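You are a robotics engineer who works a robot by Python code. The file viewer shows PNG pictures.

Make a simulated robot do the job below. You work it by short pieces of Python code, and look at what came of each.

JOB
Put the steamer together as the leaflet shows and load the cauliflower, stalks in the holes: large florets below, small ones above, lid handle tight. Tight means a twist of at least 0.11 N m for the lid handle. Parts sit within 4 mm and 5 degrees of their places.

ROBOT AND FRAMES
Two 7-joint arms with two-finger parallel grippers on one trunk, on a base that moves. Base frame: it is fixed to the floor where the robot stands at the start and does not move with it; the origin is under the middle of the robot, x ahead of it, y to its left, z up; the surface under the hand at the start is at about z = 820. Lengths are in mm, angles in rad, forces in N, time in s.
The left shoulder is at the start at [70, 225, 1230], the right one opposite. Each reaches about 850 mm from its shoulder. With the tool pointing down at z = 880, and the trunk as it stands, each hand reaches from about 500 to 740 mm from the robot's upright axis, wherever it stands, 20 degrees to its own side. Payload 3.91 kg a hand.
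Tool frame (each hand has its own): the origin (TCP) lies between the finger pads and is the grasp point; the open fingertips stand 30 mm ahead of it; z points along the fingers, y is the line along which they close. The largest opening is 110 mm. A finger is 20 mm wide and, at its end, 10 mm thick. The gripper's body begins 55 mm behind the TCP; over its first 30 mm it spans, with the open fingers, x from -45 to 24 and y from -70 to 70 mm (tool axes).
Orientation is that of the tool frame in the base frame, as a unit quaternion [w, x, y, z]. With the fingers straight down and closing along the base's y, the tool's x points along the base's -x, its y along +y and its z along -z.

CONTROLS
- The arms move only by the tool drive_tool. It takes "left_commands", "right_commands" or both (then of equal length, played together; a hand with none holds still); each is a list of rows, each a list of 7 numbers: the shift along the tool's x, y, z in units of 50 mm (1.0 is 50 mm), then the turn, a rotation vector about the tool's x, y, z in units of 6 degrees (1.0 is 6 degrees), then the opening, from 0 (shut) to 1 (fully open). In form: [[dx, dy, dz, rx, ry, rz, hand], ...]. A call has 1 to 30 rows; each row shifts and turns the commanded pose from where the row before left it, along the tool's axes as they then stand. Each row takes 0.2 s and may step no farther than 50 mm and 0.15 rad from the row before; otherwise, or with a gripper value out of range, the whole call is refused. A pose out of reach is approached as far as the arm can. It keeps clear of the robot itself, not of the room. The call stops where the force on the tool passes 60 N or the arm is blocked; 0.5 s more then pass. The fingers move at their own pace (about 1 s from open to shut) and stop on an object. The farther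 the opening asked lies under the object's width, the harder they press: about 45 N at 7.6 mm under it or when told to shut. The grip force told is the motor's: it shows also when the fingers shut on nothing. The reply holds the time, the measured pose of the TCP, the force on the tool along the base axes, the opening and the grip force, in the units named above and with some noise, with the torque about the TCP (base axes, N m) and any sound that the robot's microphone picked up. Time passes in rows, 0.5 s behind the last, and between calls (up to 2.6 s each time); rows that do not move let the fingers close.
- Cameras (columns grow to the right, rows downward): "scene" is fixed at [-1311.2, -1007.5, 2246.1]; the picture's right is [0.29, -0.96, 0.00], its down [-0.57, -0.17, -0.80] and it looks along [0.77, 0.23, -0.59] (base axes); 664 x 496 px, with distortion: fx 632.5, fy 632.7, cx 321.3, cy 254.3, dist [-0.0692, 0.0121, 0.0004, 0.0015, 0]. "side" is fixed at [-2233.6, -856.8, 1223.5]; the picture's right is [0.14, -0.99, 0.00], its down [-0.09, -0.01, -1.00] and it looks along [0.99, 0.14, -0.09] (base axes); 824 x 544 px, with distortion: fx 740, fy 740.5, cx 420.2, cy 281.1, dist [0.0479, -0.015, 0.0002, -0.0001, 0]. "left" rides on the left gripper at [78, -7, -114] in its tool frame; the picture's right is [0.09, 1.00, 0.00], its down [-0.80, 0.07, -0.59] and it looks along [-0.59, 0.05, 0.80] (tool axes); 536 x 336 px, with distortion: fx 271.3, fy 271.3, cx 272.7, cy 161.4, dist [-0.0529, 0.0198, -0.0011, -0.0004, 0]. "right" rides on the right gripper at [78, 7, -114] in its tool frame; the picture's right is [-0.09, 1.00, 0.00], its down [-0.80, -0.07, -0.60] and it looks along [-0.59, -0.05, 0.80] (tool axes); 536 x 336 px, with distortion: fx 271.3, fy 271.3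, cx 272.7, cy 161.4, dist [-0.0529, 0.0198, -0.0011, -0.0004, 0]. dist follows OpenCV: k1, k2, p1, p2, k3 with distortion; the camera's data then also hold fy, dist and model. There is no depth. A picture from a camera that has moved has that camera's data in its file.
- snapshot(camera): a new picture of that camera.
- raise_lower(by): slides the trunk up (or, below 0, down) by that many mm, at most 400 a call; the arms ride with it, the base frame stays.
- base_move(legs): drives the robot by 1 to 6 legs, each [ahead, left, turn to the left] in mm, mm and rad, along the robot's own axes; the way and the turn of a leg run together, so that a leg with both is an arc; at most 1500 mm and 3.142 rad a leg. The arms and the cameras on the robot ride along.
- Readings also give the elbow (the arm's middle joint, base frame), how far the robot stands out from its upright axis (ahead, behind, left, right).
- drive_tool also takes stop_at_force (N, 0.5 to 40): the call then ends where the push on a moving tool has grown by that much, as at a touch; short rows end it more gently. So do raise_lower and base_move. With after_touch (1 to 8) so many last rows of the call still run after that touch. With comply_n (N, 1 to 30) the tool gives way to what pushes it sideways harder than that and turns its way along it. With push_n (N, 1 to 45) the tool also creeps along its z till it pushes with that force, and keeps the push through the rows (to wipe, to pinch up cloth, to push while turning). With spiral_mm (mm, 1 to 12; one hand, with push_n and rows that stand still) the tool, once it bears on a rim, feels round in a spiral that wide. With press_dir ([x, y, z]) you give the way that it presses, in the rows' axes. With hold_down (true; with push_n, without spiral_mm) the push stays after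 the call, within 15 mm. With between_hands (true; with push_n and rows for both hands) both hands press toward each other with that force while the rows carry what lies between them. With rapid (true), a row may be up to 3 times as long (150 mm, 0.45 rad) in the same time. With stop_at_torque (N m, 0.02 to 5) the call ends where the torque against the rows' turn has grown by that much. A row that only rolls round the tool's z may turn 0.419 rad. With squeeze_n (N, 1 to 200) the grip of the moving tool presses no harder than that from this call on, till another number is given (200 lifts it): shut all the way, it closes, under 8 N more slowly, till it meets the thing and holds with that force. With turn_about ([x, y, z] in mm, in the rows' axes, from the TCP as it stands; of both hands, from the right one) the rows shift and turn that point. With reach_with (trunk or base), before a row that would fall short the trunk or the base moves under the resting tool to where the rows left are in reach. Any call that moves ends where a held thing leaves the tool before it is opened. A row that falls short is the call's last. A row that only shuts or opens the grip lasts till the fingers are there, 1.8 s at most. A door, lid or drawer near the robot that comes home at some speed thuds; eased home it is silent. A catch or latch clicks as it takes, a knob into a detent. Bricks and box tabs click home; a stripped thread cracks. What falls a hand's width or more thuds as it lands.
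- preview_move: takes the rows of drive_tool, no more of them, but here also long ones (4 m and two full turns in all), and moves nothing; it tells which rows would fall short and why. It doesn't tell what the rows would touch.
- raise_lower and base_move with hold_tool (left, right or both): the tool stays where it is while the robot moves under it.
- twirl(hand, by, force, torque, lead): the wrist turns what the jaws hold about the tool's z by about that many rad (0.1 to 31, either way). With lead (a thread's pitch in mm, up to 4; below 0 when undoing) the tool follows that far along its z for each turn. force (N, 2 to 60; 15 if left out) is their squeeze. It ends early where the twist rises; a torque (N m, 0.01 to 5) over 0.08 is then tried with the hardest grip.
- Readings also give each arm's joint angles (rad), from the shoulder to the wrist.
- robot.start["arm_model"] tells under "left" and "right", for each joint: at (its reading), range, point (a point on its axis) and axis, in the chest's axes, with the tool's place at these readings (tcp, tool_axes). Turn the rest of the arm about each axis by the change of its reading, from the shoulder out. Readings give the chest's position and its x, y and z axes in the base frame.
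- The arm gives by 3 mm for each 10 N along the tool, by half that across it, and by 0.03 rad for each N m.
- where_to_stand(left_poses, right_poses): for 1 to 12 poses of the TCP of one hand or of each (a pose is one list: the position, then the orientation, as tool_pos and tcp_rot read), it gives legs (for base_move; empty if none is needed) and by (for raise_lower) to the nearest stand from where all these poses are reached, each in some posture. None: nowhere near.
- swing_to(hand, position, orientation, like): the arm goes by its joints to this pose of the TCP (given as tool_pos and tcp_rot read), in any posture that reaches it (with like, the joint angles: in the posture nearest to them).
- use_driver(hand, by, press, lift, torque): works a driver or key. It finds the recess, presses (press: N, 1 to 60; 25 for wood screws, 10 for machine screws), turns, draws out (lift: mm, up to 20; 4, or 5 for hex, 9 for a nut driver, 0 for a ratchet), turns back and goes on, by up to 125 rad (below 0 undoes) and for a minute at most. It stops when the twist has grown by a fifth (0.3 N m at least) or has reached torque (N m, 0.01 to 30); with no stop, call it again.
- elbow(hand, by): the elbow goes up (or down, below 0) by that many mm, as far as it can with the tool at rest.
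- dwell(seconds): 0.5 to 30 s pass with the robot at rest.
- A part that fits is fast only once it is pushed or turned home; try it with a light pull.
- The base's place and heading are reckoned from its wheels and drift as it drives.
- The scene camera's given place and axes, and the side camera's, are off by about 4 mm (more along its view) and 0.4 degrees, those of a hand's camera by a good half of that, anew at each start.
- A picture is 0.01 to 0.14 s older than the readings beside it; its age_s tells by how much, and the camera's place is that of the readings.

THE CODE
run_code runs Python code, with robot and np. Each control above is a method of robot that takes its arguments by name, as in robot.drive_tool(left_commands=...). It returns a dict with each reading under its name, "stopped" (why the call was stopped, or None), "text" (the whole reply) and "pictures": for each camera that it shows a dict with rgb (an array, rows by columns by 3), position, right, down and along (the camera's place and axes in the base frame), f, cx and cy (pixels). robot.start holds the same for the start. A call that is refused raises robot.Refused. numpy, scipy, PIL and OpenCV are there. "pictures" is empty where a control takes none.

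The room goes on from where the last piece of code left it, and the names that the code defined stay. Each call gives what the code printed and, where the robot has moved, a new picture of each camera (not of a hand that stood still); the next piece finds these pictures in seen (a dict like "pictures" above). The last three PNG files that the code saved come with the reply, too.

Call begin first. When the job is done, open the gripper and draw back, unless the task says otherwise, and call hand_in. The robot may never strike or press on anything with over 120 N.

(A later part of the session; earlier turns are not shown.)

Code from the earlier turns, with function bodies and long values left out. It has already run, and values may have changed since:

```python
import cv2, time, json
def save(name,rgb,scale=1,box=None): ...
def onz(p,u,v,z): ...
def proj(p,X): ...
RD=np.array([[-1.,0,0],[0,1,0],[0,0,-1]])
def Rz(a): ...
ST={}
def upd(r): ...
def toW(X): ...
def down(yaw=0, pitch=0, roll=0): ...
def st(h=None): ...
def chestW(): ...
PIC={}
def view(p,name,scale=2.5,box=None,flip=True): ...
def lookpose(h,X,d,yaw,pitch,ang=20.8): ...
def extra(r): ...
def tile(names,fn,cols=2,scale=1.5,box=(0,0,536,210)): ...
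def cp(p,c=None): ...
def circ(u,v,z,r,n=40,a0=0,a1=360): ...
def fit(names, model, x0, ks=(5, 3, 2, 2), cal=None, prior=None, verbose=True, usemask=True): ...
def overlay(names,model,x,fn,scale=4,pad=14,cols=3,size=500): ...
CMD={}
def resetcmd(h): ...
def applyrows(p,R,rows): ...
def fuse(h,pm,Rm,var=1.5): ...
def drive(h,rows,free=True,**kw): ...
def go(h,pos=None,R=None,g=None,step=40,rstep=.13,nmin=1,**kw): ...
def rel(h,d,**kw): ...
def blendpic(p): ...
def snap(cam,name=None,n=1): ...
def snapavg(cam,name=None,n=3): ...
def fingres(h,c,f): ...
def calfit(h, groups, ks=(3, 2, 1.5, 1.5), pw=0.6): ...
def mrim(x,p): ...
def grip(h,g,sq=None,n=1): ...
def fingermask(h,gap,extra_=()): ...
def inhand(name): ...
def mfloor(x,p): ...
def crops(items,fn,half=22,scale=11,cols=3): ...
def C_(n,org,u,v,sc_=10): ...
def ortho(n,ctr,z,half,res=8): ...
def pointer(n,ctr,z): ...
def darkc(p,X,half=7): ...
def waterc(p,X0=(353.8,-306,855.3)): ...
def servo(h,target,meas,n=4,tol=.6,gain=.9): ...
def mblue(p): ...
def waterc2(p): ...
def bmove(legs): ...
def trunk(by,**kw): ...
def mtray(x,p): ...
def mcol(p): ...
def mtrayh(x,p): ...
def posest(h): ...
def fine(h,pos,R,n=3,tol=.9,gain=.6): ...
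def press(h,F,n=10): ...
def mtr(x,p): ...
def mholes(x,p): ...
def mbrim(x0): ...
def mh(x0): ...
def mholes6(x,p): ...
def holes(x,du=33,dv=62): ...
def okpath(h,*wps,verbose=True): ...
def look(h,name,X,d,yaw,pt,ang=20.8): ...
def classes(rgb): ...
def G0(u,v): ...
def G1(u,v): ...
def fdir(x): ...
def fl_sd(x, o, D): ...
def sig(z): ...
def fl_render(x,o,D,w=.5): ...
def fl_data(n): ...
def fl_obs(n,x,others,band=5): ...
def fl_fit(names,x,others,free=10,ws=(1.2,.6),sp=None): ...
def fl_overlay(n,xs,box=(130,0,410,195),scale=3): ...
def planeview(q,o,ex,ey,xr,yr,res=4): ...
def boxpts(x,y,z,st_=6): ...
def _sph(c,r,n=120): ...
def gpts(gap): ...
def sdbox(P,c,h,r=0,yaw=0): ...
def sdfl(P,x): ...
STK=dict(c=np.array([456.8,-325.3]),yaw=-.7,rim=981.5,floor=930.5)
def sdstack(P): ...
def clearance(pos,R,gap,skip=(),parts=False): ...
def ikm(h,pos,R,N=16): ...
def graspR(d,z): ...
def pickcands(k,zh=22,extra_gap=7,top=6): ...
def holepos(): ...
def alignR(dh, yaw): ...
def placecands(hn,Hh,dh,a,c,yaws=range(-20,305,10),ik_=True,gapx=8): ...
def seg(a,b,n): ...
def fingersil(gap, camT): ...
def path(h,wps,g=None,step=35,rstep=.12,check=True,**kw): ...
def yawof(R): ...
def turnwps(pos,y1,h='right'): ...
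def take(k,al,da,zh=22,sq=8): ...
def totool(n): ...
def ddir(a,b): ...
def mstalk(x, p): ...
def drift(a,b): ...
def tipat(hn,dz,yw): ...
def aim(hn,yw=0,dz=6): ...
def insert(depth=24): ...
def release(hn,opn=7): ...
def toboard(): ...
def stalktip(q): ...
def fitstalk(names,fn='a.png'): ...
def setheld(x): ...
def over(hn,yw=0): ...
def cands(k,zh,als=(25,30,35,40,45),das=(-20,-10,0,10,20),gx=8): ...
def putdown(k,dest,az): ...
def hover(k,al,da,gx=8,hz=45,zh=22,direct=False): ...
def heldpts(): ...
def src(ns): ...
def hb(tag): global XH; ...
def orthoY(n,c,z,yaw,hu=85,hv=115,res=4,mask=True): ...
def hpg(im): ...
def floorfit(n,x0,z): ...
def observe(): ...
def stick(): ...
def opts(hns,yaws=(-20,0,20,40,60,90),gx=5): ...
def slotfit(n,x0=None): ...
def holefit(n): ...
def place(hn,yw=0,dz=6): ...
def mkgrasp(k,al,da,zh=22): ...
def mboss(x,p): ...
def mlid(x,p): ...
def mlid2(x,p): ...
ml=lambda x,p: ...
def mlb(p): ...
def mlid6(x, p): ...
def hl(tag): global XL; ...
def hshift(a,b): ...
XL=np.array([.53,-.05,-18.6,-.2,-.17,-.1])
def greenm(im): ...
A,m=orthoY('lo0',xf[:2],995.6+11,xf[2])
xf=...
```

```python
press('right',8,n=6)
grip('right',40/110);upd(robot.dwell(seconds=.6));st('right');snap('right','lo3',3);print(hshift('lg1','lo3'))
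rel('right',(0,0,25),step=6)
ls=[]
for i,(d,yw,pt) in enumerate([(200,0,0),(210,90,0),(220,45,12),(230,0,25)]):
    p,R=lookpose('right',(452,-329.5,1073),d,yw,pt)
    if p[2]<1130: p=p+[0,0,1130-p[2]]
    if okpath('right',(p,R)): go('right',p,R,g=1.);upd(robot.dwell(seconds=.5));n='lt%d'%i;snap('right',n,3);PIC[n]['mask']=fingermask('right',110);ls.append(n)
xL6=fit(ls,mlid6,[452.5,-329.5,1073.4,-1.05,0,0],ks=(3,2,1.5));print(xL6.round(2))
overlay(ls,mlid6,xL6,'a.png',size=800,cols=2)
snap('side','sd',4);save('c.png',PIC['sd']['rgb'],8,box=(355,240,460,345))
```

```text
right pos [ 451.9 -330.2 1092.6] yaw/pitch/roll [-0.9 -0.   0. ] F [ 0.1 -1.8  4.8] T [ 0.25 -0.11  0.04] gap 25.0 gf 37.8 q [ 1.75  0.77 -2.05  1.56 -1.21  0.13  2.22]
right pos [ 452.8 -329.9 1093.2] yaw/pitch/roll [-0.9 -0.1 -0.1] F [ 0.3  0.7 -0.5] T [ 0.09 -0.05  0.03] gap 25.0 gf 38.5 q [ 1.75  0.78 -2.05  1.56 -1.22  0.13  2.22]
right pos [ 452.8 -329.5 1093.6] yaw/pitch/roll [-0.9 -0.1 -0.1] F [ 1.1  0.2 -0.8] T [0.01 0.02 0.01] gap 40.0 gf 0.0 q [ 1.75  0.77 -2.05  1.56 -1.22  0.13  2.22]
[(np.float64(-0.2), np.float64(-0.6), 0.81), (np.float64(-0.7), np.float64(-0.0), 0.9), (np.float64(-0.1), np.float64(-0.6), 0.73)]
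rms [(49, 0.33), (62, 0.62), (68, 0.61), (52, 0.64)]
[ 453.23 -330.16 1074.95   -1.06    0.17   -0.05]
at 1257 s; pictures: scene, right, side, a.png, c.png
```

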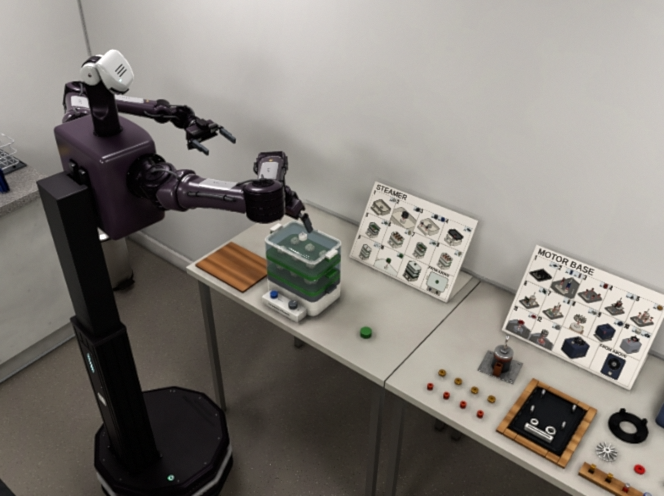

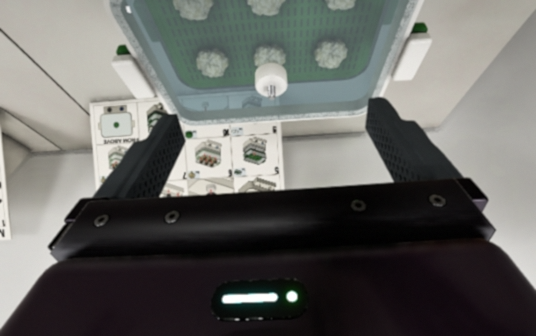

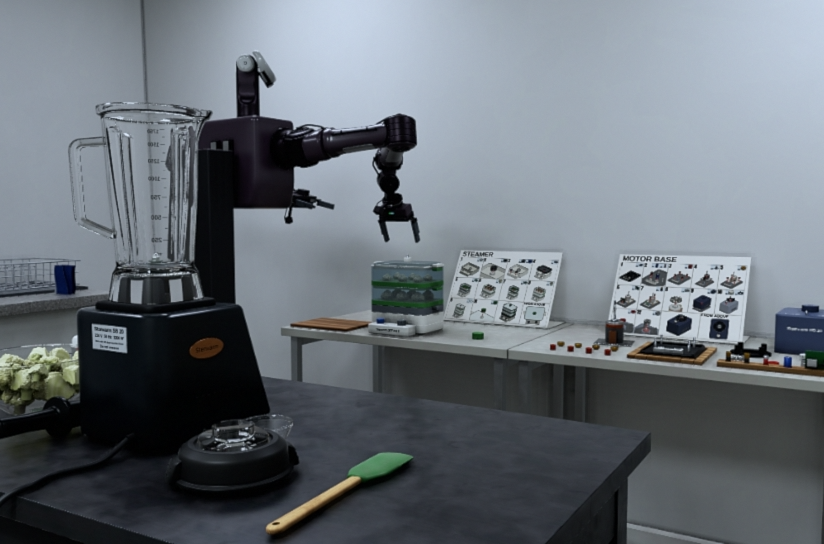

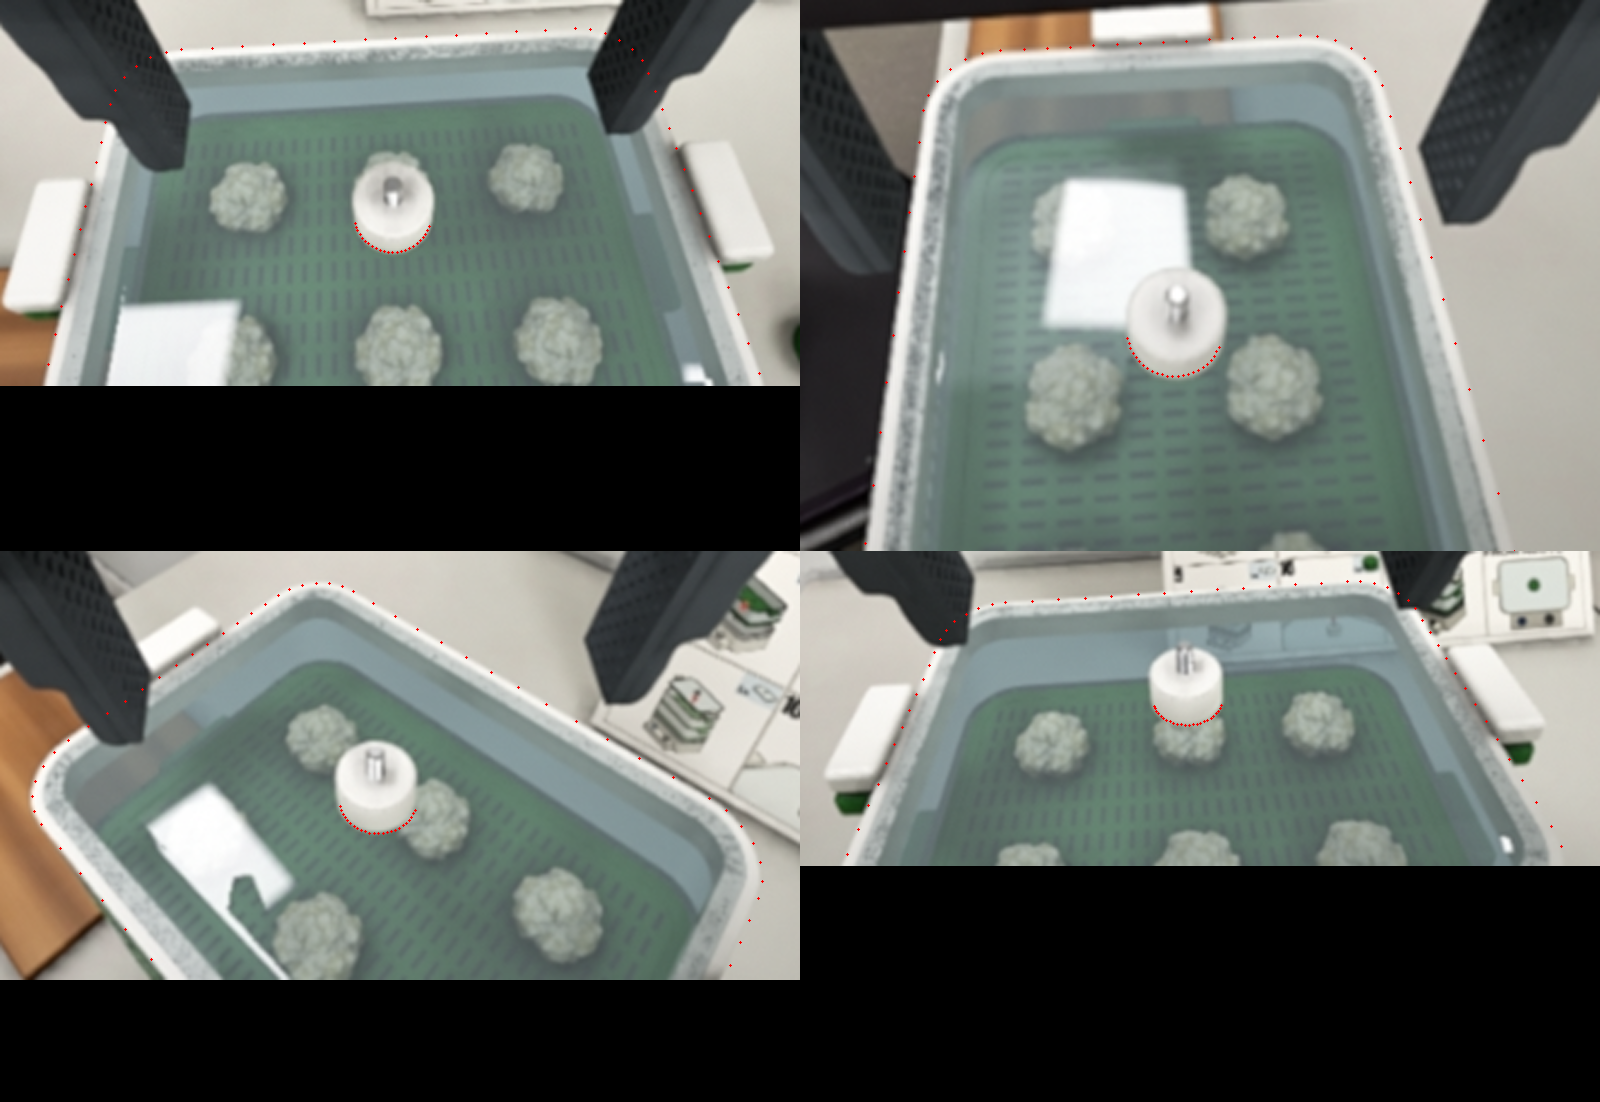

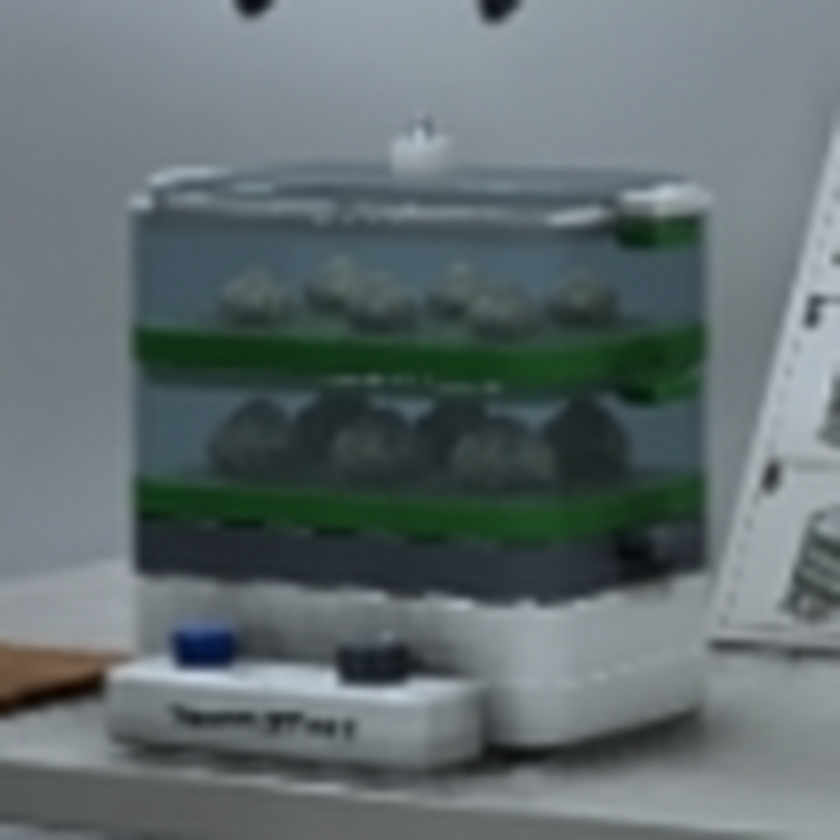

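```python
LID=xL6.copy()
c,A=chestW();print(c)
for dz in(-60,-100,-140,-180):
    print(dz,[[ikm('right',np.array([420,-613,zz-dz]),down(yw))[0] for zz in(852,950,1130+dz)] for yw in(0,45,90)])
path('right',[((440,-420,1160),down(20,5)),((420,-600,1150),down(20))])
print(toW(ST['right_elbow']).round());st('right')
```

```text
[ -20.443    4.985 1423.8  ]
-60 [[0.13, 0.42, 0.22], [0.13, 0.39, 0.17], [0.13, 0.42, 0.19]]
-100 [[0.35, 0.35, 0.21], [0.34, 0.35, 0.19], [0.34, 0.3, 0.23]]
-140 [[0.39, 0.27, 0.18], [0.42, 0.3, 0.21], [0.42, 0.24, 0.23]]
-180 [[0.38, 0.23, 0.23], [0.37, 0.23, 0.23], [0.38, 0.22, 0.22]]
[ 149. -490. 1476.]
right pos [ 419.4 -600.2 1147.9] yaw/pitch/roll [20.2  0.5 -0.1] F [ 0.5  0.  -0.1] T [-0.01 -0.02  0.02] gap 110.1 gf 0.0 q [ 1.94  0.97 -2.33  1.02 -1.28  0.41  1.11]
at 1260 s; pictures: scene, right, side
```

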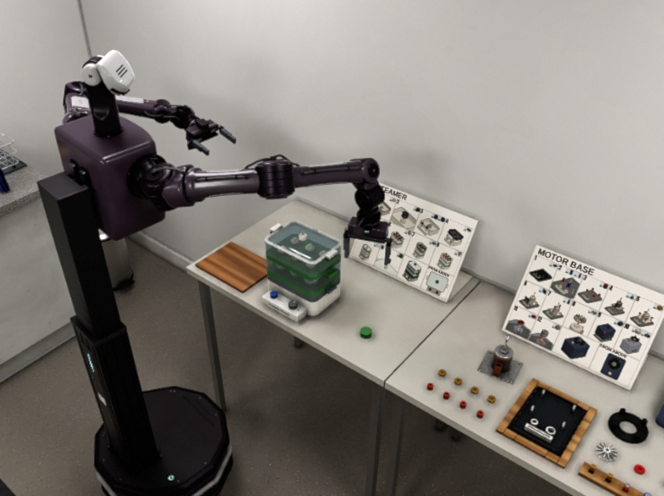

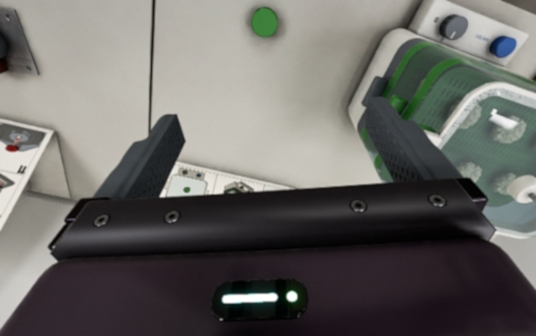

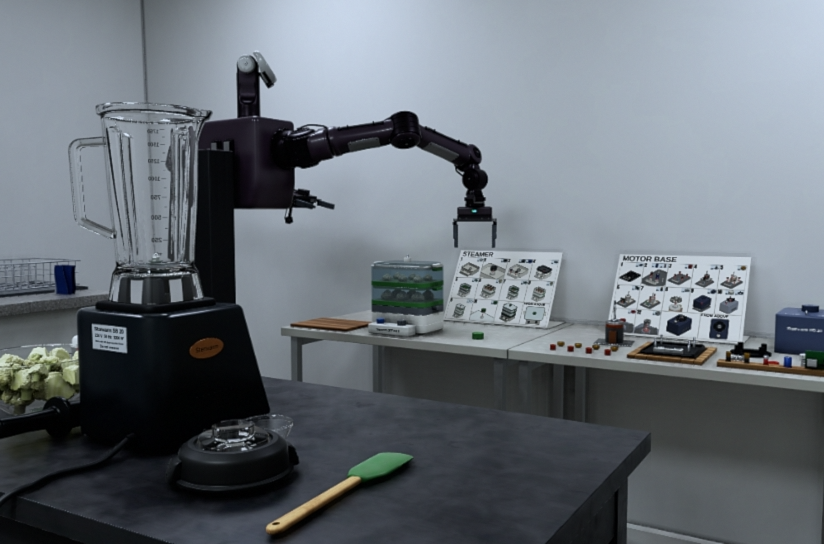

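```python
trunk(-110)
K0=onz(cp(snap('right','k_')),*proj(cp(PIC['k_']),(420,-613,838))[0],838)
ks_=[]
for i,(d,yw,pt) in enumerate([(200,0,0),(200,90,0),(200,180,0),(190,90,25),(190,20,28)]):
    p,R=lookpose('right',(420,-613,835),d,yw,pt)
    if okpath('right',(p,R)): go('right',p,R);n='kn%d'%i;snap('right',n,3);PIC[n]['mask']=fingermask('right',110);ks_.append(n)
crops([(n,(420,-613,832)) for n in ks_],'a.png',half=42,scale=6);st('right')
```

```text
[ -20.4    5.5 1315.2]
  preview: right hand would fall short: row 1 (row 1: the arm is stretched; short by 7.0 mm and 0.436 rad; the last pose is in reach with the trunk moved by -50.0 mm; with reach_with the robot looks for a place from which the rows are in reach)
kn0 origin 231 37
kn1 origin 227 41
kn2 origin 226 39
kn4 origin 230 36
right pos [ 399.4 -621.5  897.8] yaw/pitch/roll [19.5 28.1  0.3] F [-0.7  0.7  0.2] T [-0.03 -0.02 -0.01] gap 110.1 gf 0.0 q [ 0.64  1.23 -0.87  1.01 -0.92  0.24  0.76]
at 1275 s; pictures: scene, right, left, side, a.png
```

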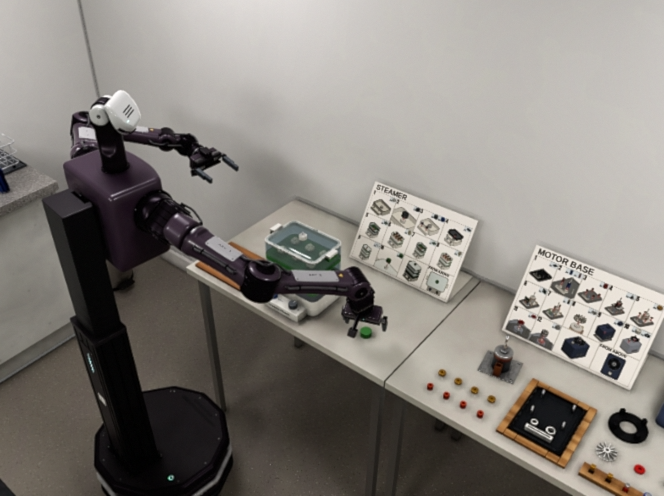

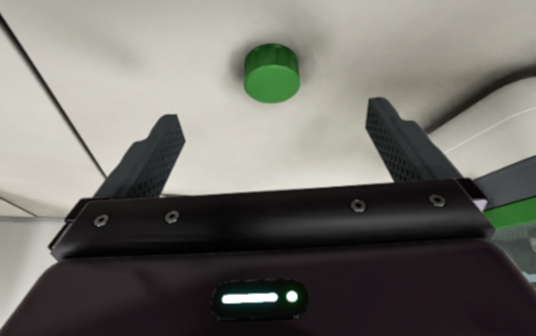

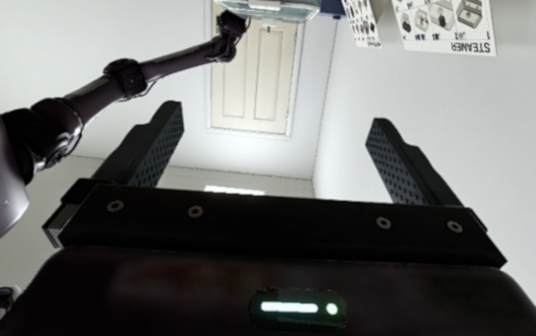

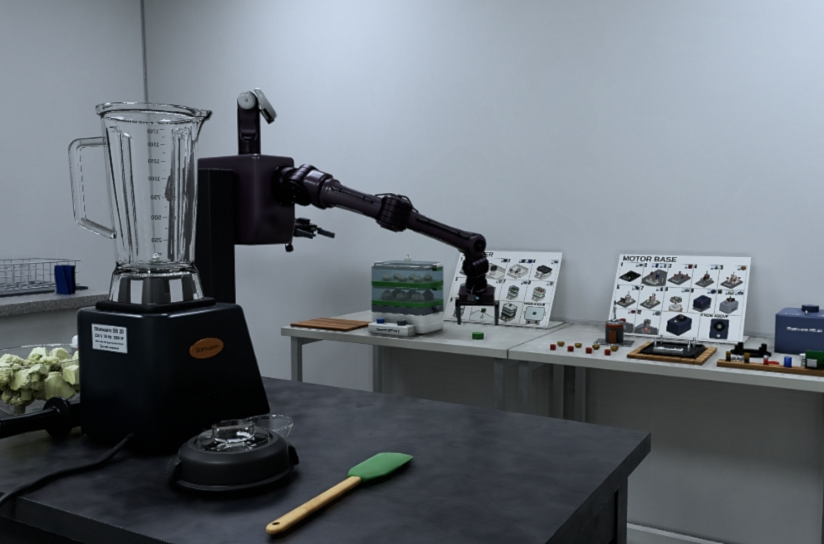

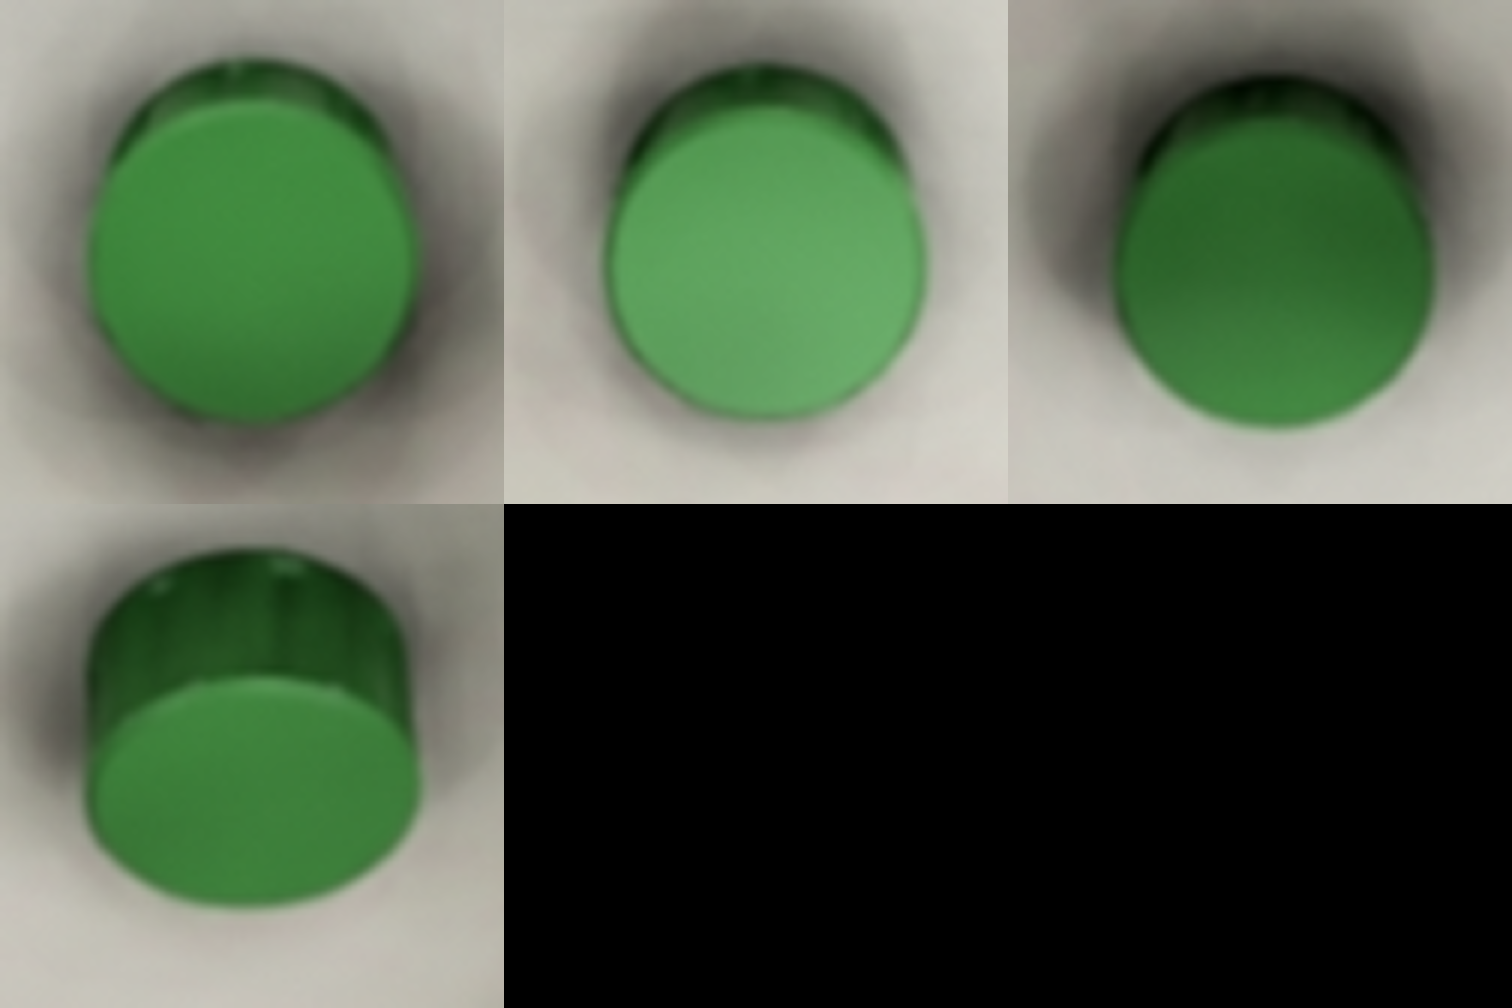

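```python
def mknob(x,p):
    d=p['position'][:2]-x[:2];a=np.degrees(np.arctan2(d[1],d[0]))
    return [(*circ(x[0],x[1],x[2],x[4],36,a+85,a+275),{'pol':-1}),(*circ(x[0],x[1],x[3],x[4],20,a-55,a+55),{'pol':-1})]
xK=fit(ks_,mknob,[420,-613,838.5,819.7,19.3],ks=(5,3,2,1.5));print(xK.round(2));overlay(ks_,mknob,xK,'a.png',cols=4,size=400)
print('elbow',toW(ST['right_elbow']).round())
path('right',[((420,-613,930),down(45))])
print('elbow',toW(ST['right_elbow']).round());st('right')
r=upd(robot.elbow(hand='right',by=120));print(extra(r));resetcmd('right');print('elbow',toW(ST['right_elbow']).round());st('right')
```

```text
rms [(48, 0.56), (56, 0.41), (56, 0.43), (56, 0.27)]
[ 419.37 -613.78  839.5   821.1    18.98]
elbow [  50. -512. 1227.]
elbow [ 169. -475. 1246.]
right pos [ 419.8 -615.3  929.6] yaw/pitch/roll [44.8  0.1 -0.2] F [-0.8  0.8  1.3] T [-0.03 -0.   -0.02] gap 110.1 gf 0.0 q [ 1.21  0.9  -1.24  0.58 -1.4  -0.15  0.27]
right hand out of reach, approached as far as the arm can: row 1
elbow [ 182. -475. 1329.]
right pos [ 419.5 -612.6  929.3] yaw/pitch/roll [44.8  0.1 -0.2] F [-0.1 -1.3  1. ] T [-0.01 -0.01  0.01] gap 110.1 gf 0.0 q [ 1.7   0.86 -2.53  0.9  -0.87  0.56  0.86]
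at 1280 s; pictures: scene, right, side, a.png
```

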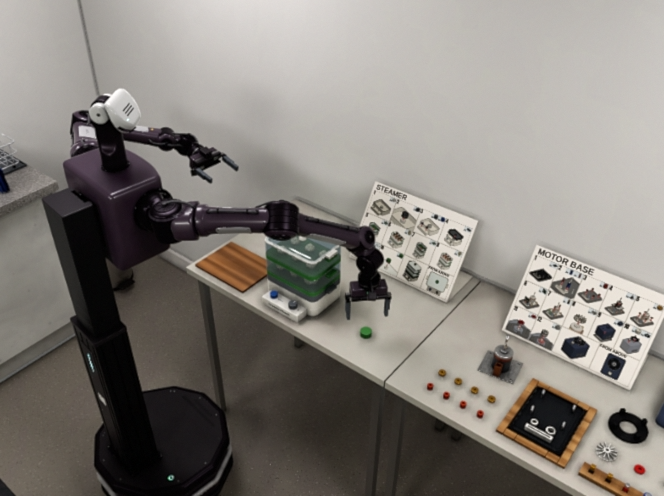

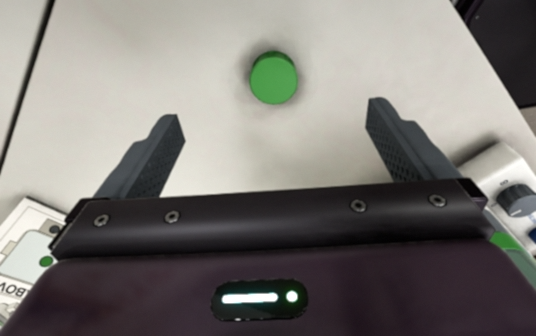

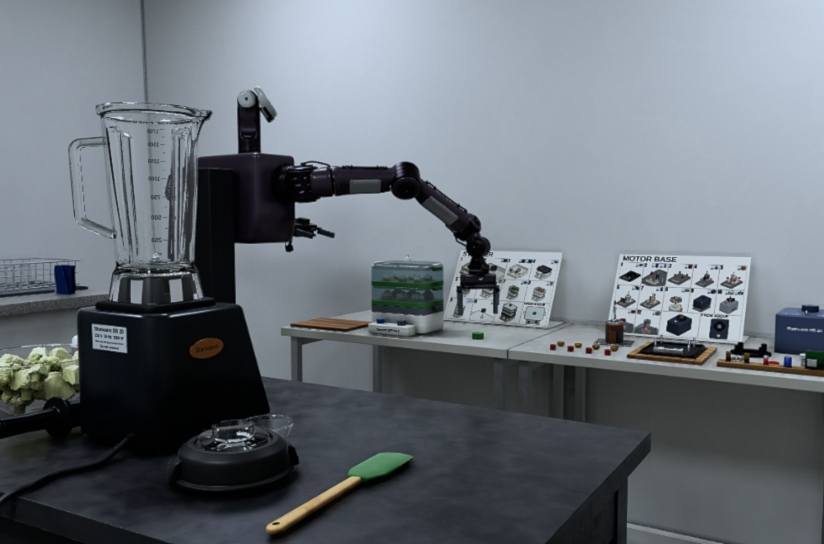

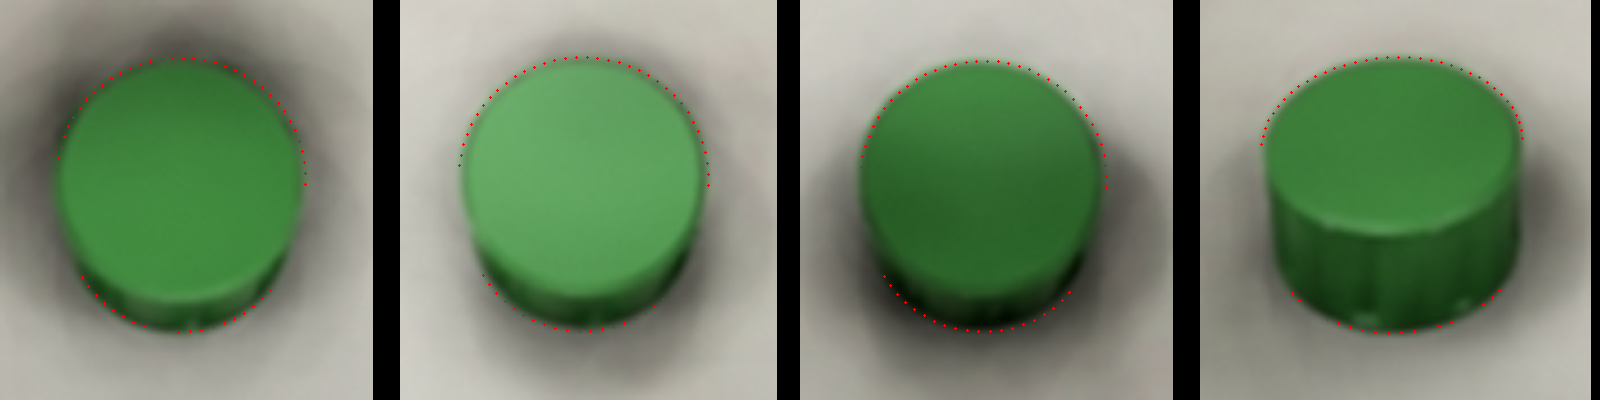

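```python
grip('right',52/110,200)
path('right',[((*xK[:2],885),down(45))])
def mk(p):
    p['mask']=fingermask('right',p['gap']);return fit(['_s'],lambda x,p:mknob([x[0],x[1],*xK[2:]],p),xK[:2],ks=(5,3,1.5),verbose=False)-xK[:2]
p=servo('right',xK[:2],mk,n=3)
t,_=posest('right');r=rel('right',(0,0,853.3-t[2]),step=4,stop_at_force=3);st('right')
p=servo('right',xK[:2],mk,n=5,tol=.45,gain=.8);overlay(['_s'],mknob,[*(xK[:2]+mk(p)),*xK[2:]],'a.png',size=600,pad=30)
```

```text
tool [ 419.5 -613.   883.1] by mark [ 419.7 -613. ] err [-0.3 -0.8]
  tool [ 419.2 -613.7  885.4] by mark [ 418.5 -614. ] err [0.8 0.2]
  tool [ 418.7 -615.7  885. ] by mark [ 419.3 -613.8] err [ 0. -0.]
right pos [ 419.7 -615.5  852.4] yaw/pitch/roll [45.1  0.1  0.1] F [ 0.1 -0.2  0.3] T [ 0.02  0.01 -0.02] gap 52.4 gf 0.0 q [ 1.32  0.74 -2.2   0.53 -0.92  0.55  0.68]
  tool [ 420.  -615.7  852.3] by mark [ 420.6 -615.5] err [-1.3  1.7]
  tool [ 419.9 -614.   853.3] by mark [ 420.1 -614.3] err [-0.7  0.5]
  tool [ 419.2 -614.3  852.5] by mark [ 419.5 -613.5] err [-0.1 -0.2]
at 1287 s; pictures: scene, right, side, a.png
```

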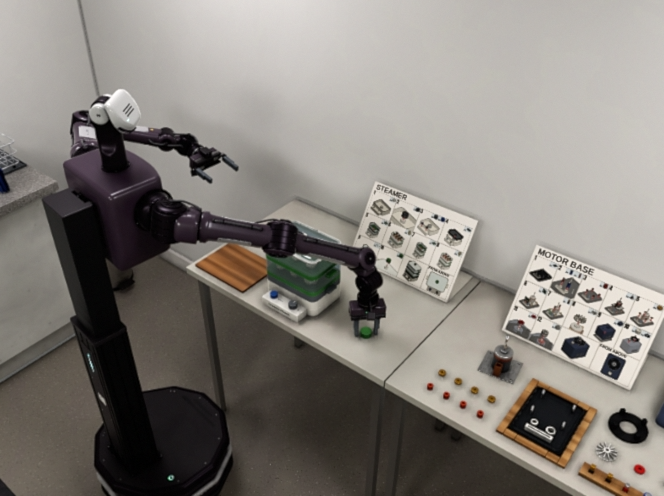

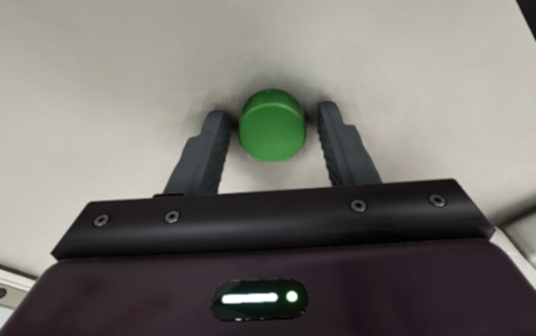

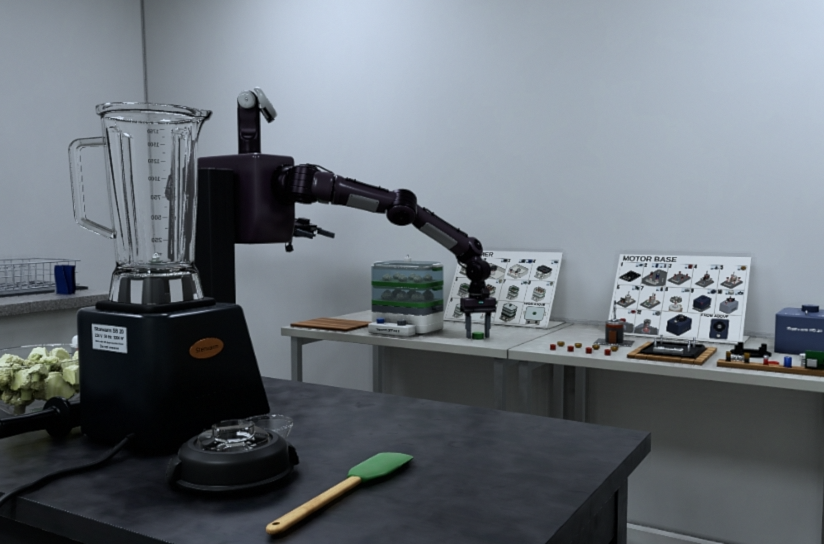

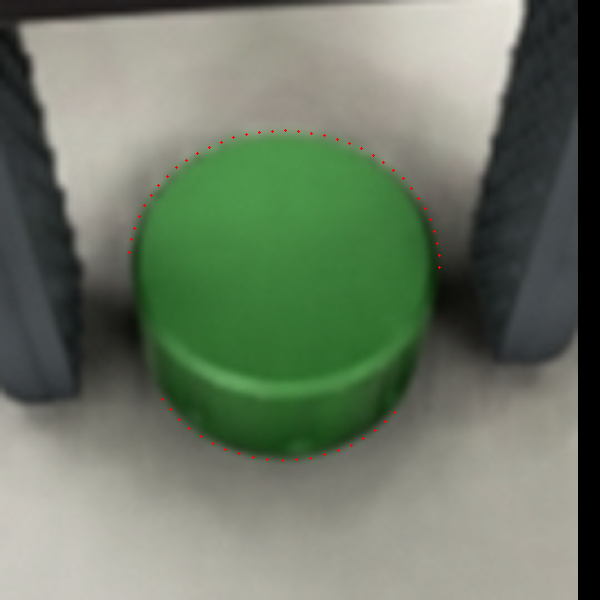

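```python
grip('right',0,20);upd(robot.dwell(seconds=.8));st('right');TG=posest('right')[0];snap('right','kg1',3)
rel('right',(0,0,20),step=5);snap('right','kg2',3)
XK=fit([inhand('kg2')],lambda x,p:mknob([x[0],x[1],x[2],x[2]-18.4,19],p),[0,0,839.5-TG[2]],ks=(3,2,1.5),prior=[5,5,.7]);print(XK.round(2))
path('right',[((415,-605,1040),down(45))],step=20)
trunk(110);st()
path('right',[((450,-450,1190),down(30)),((480,-130,1240),down(0))],step=22);st('right');snap('right','kg3',3)
print(toW(ST['right_elbow']).round())
overlay([inhand('kg1'),inhand('kg2'),inhand('kg3')],lambda x,p:mknob([x[0],x[1],x[2],x[2]-18.4,19],p),XK,'a.png',pad=25)
view(snap('left','l_',3),'b.png',2.5)
```

```text
right pos [ 419.  -613.9  853. ] yaw/pitch/roll [45.1 -0.   0. ] F [ 0.2 -0.  -0.2] T [0.02 0.01 0.  ] gap 37.2 gf 17.1 q [ 1.32  0.75 -2.19  0.56 -0.92  0.52  0.68]
rms [(43, 0.16)]
[  1.34  -0.1  -15.31]
 [ -19.1    2.8 1425.4]
left pos [ 500.5   89.9 1260.7] yaw/pitch/roll [-94.3  77.7  -0.7] F [ 0.1  0.  -0.7] T [-0.02 -0.02 -0.01] gap 110.0 gf 0.0 q [ 1.62  1.22 -1.94  1.76 -0.11  0.94  1.19]
right pos [ 415.8 -605.5 1149.7] yaw/pitch/roll [44.9 -0.1  0.2] F [ 0.2 -0.4 -0.2] T [-0.01 -0.01  0.  ] gap 37.2 gf 17.4 q [ 1.84  1.   -2.14  0.96 -1.37  0.31  0.6 ]
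right pos [ 479.4 -128.4 1238.2] yaw/pitch/roll [ 0.4 -0.1 -0. ] F [ 0.3 -0.2 -0.5] T [ 0.04 -0.03  0.  ] gap 37.2 gf 17.2 q [ 2.08  0.27 -2.03  1.53 -1.28  0.49  2.65]
[ 262. -329. 1560.]
at 1301 s; pictures: scene, right, left, side, a.png, b.png
```

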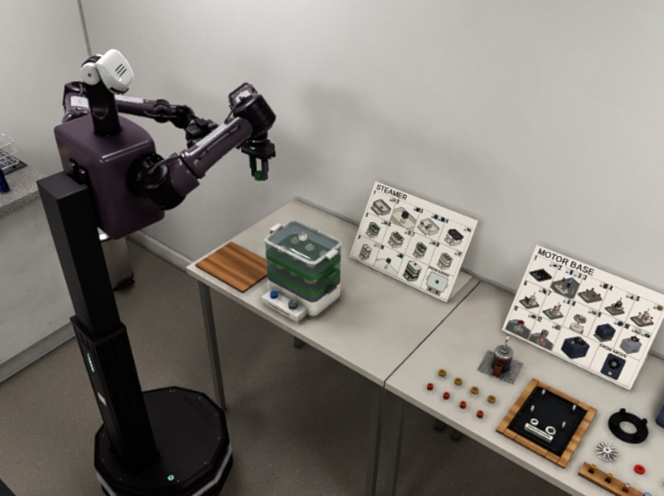

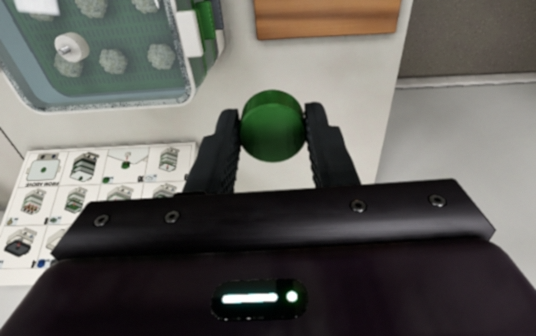

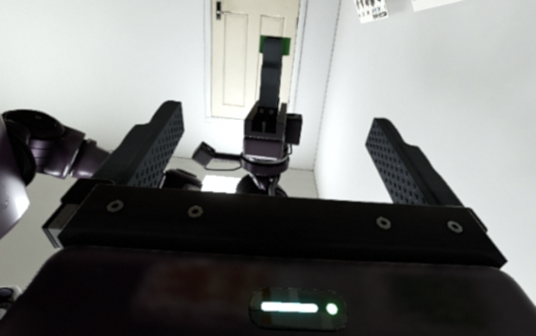

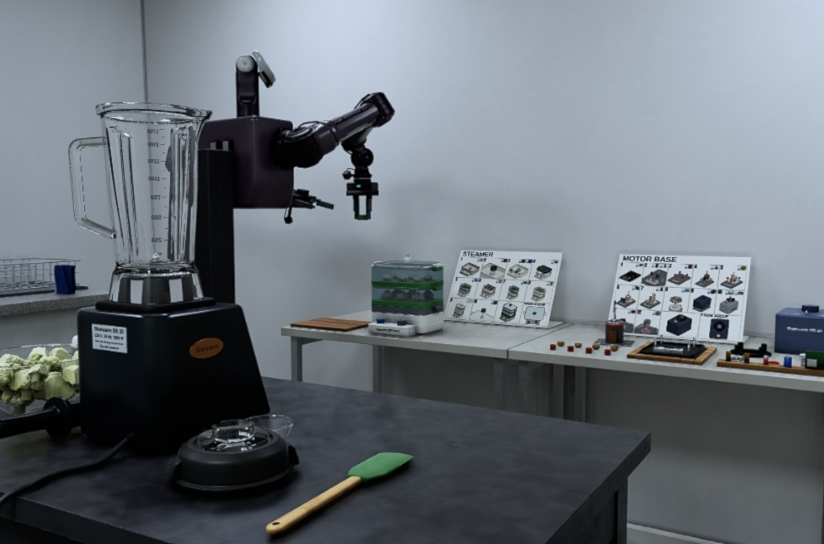

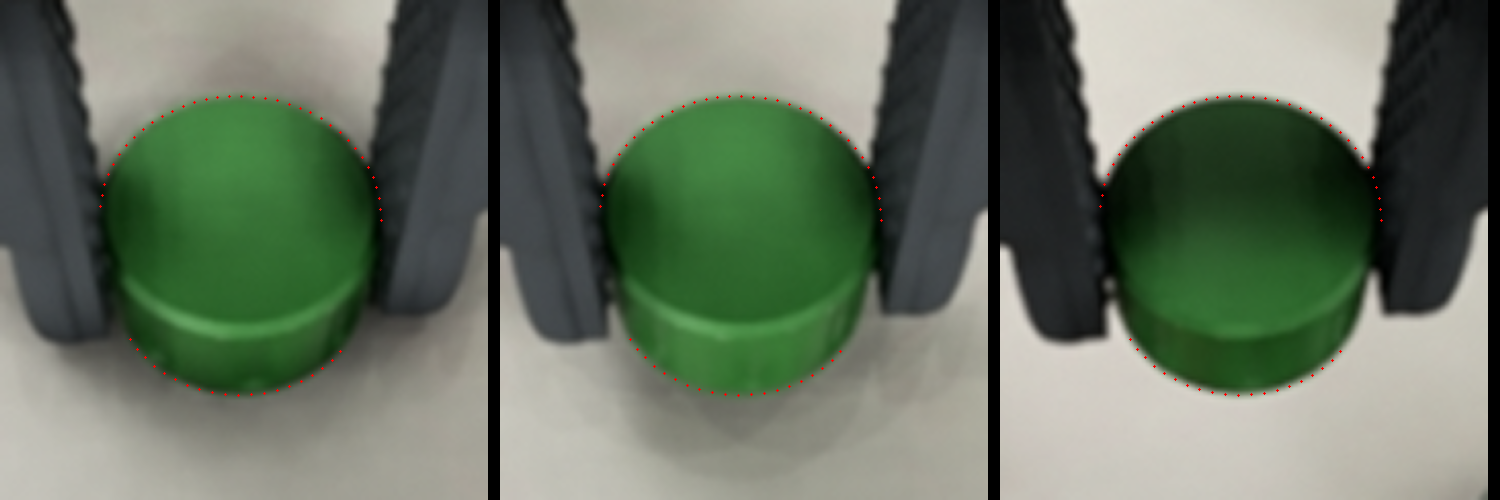

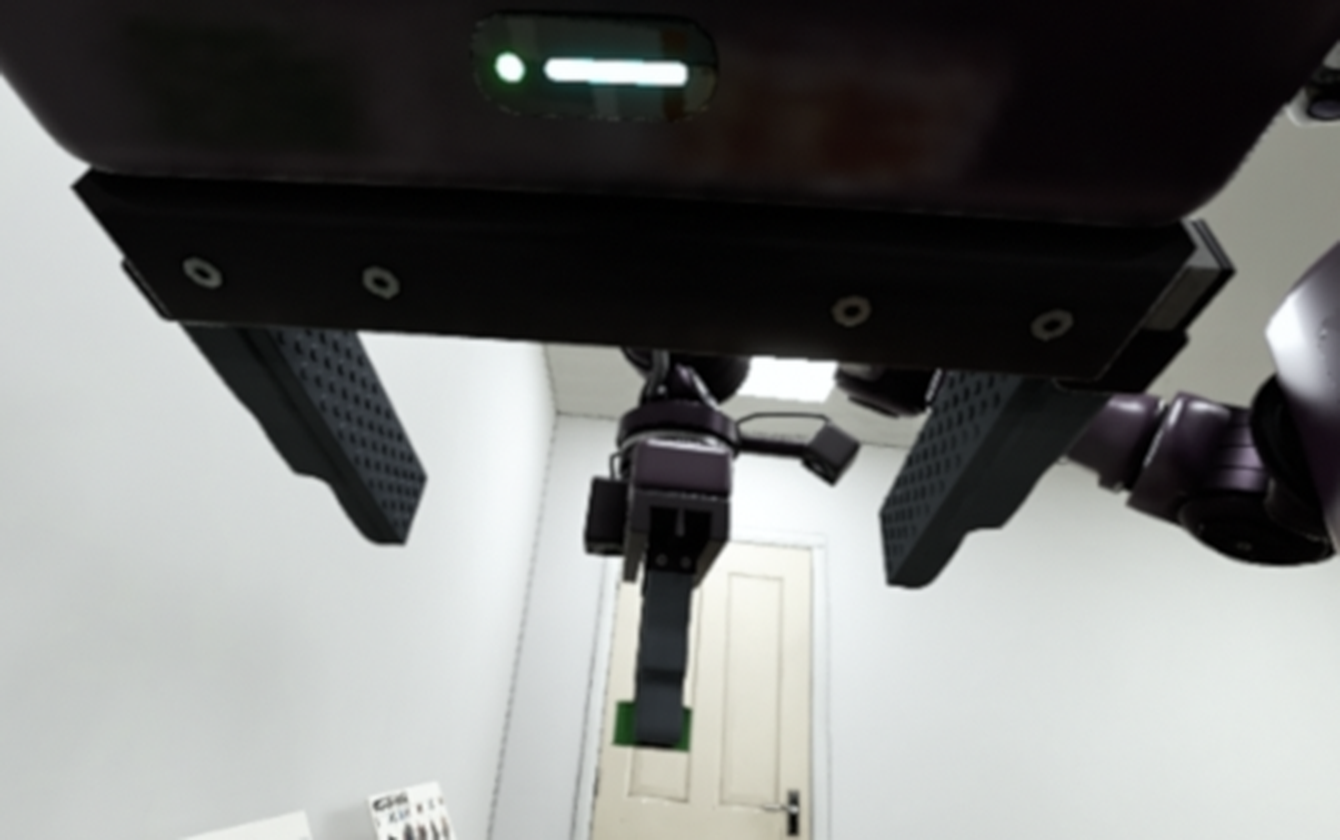

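```python
pc=PIC['l_']['position'];Ok=np.array([487.,-75,1238]);d=pc-Ok;ya=np.degrees(np.arctan2(d[1],d[0]))-90;print(pc.round(),ya)
path('right',[(Ok,down(ya))],step=20);tr=posest('right');q=snap('left','ks0',5);q['rtool']=tr
path('right',[(Ok+[0,-15,0],down(ya,0,40))],step=20,rstep=.08);tr=posest('right');q=snap('left','ks1',5);q['rtool']=tr;st('right')
path('right',[(Ok,down(ya))],step=20,rstep=.08)
crops([(n,PIC[n]['rtool'][0]+PIC[n]['rtool'][1]@[0,0,22]) for n in('ks0','ks1')],'a.png',half=36,scale=11,cols=2)
```

```text
[ 504.  220. 1209.] -3.3142105311515593
right pos [ 486.2  -90.5 1238.1] yaw/pitch/roll [-3.5 -0.2 39.9] F [-0.7  0.3 -0.1] T [-0.02 -0.02  0.03] gap 37.2 gf 17.4 q [ 1.78  0.67 -1.8   1.65 -0.84  0.55  2.68]
ks0 origin 239 10
ks1 origin 241 16
at 1307 s; pictures: scene, right, side, a.png
```

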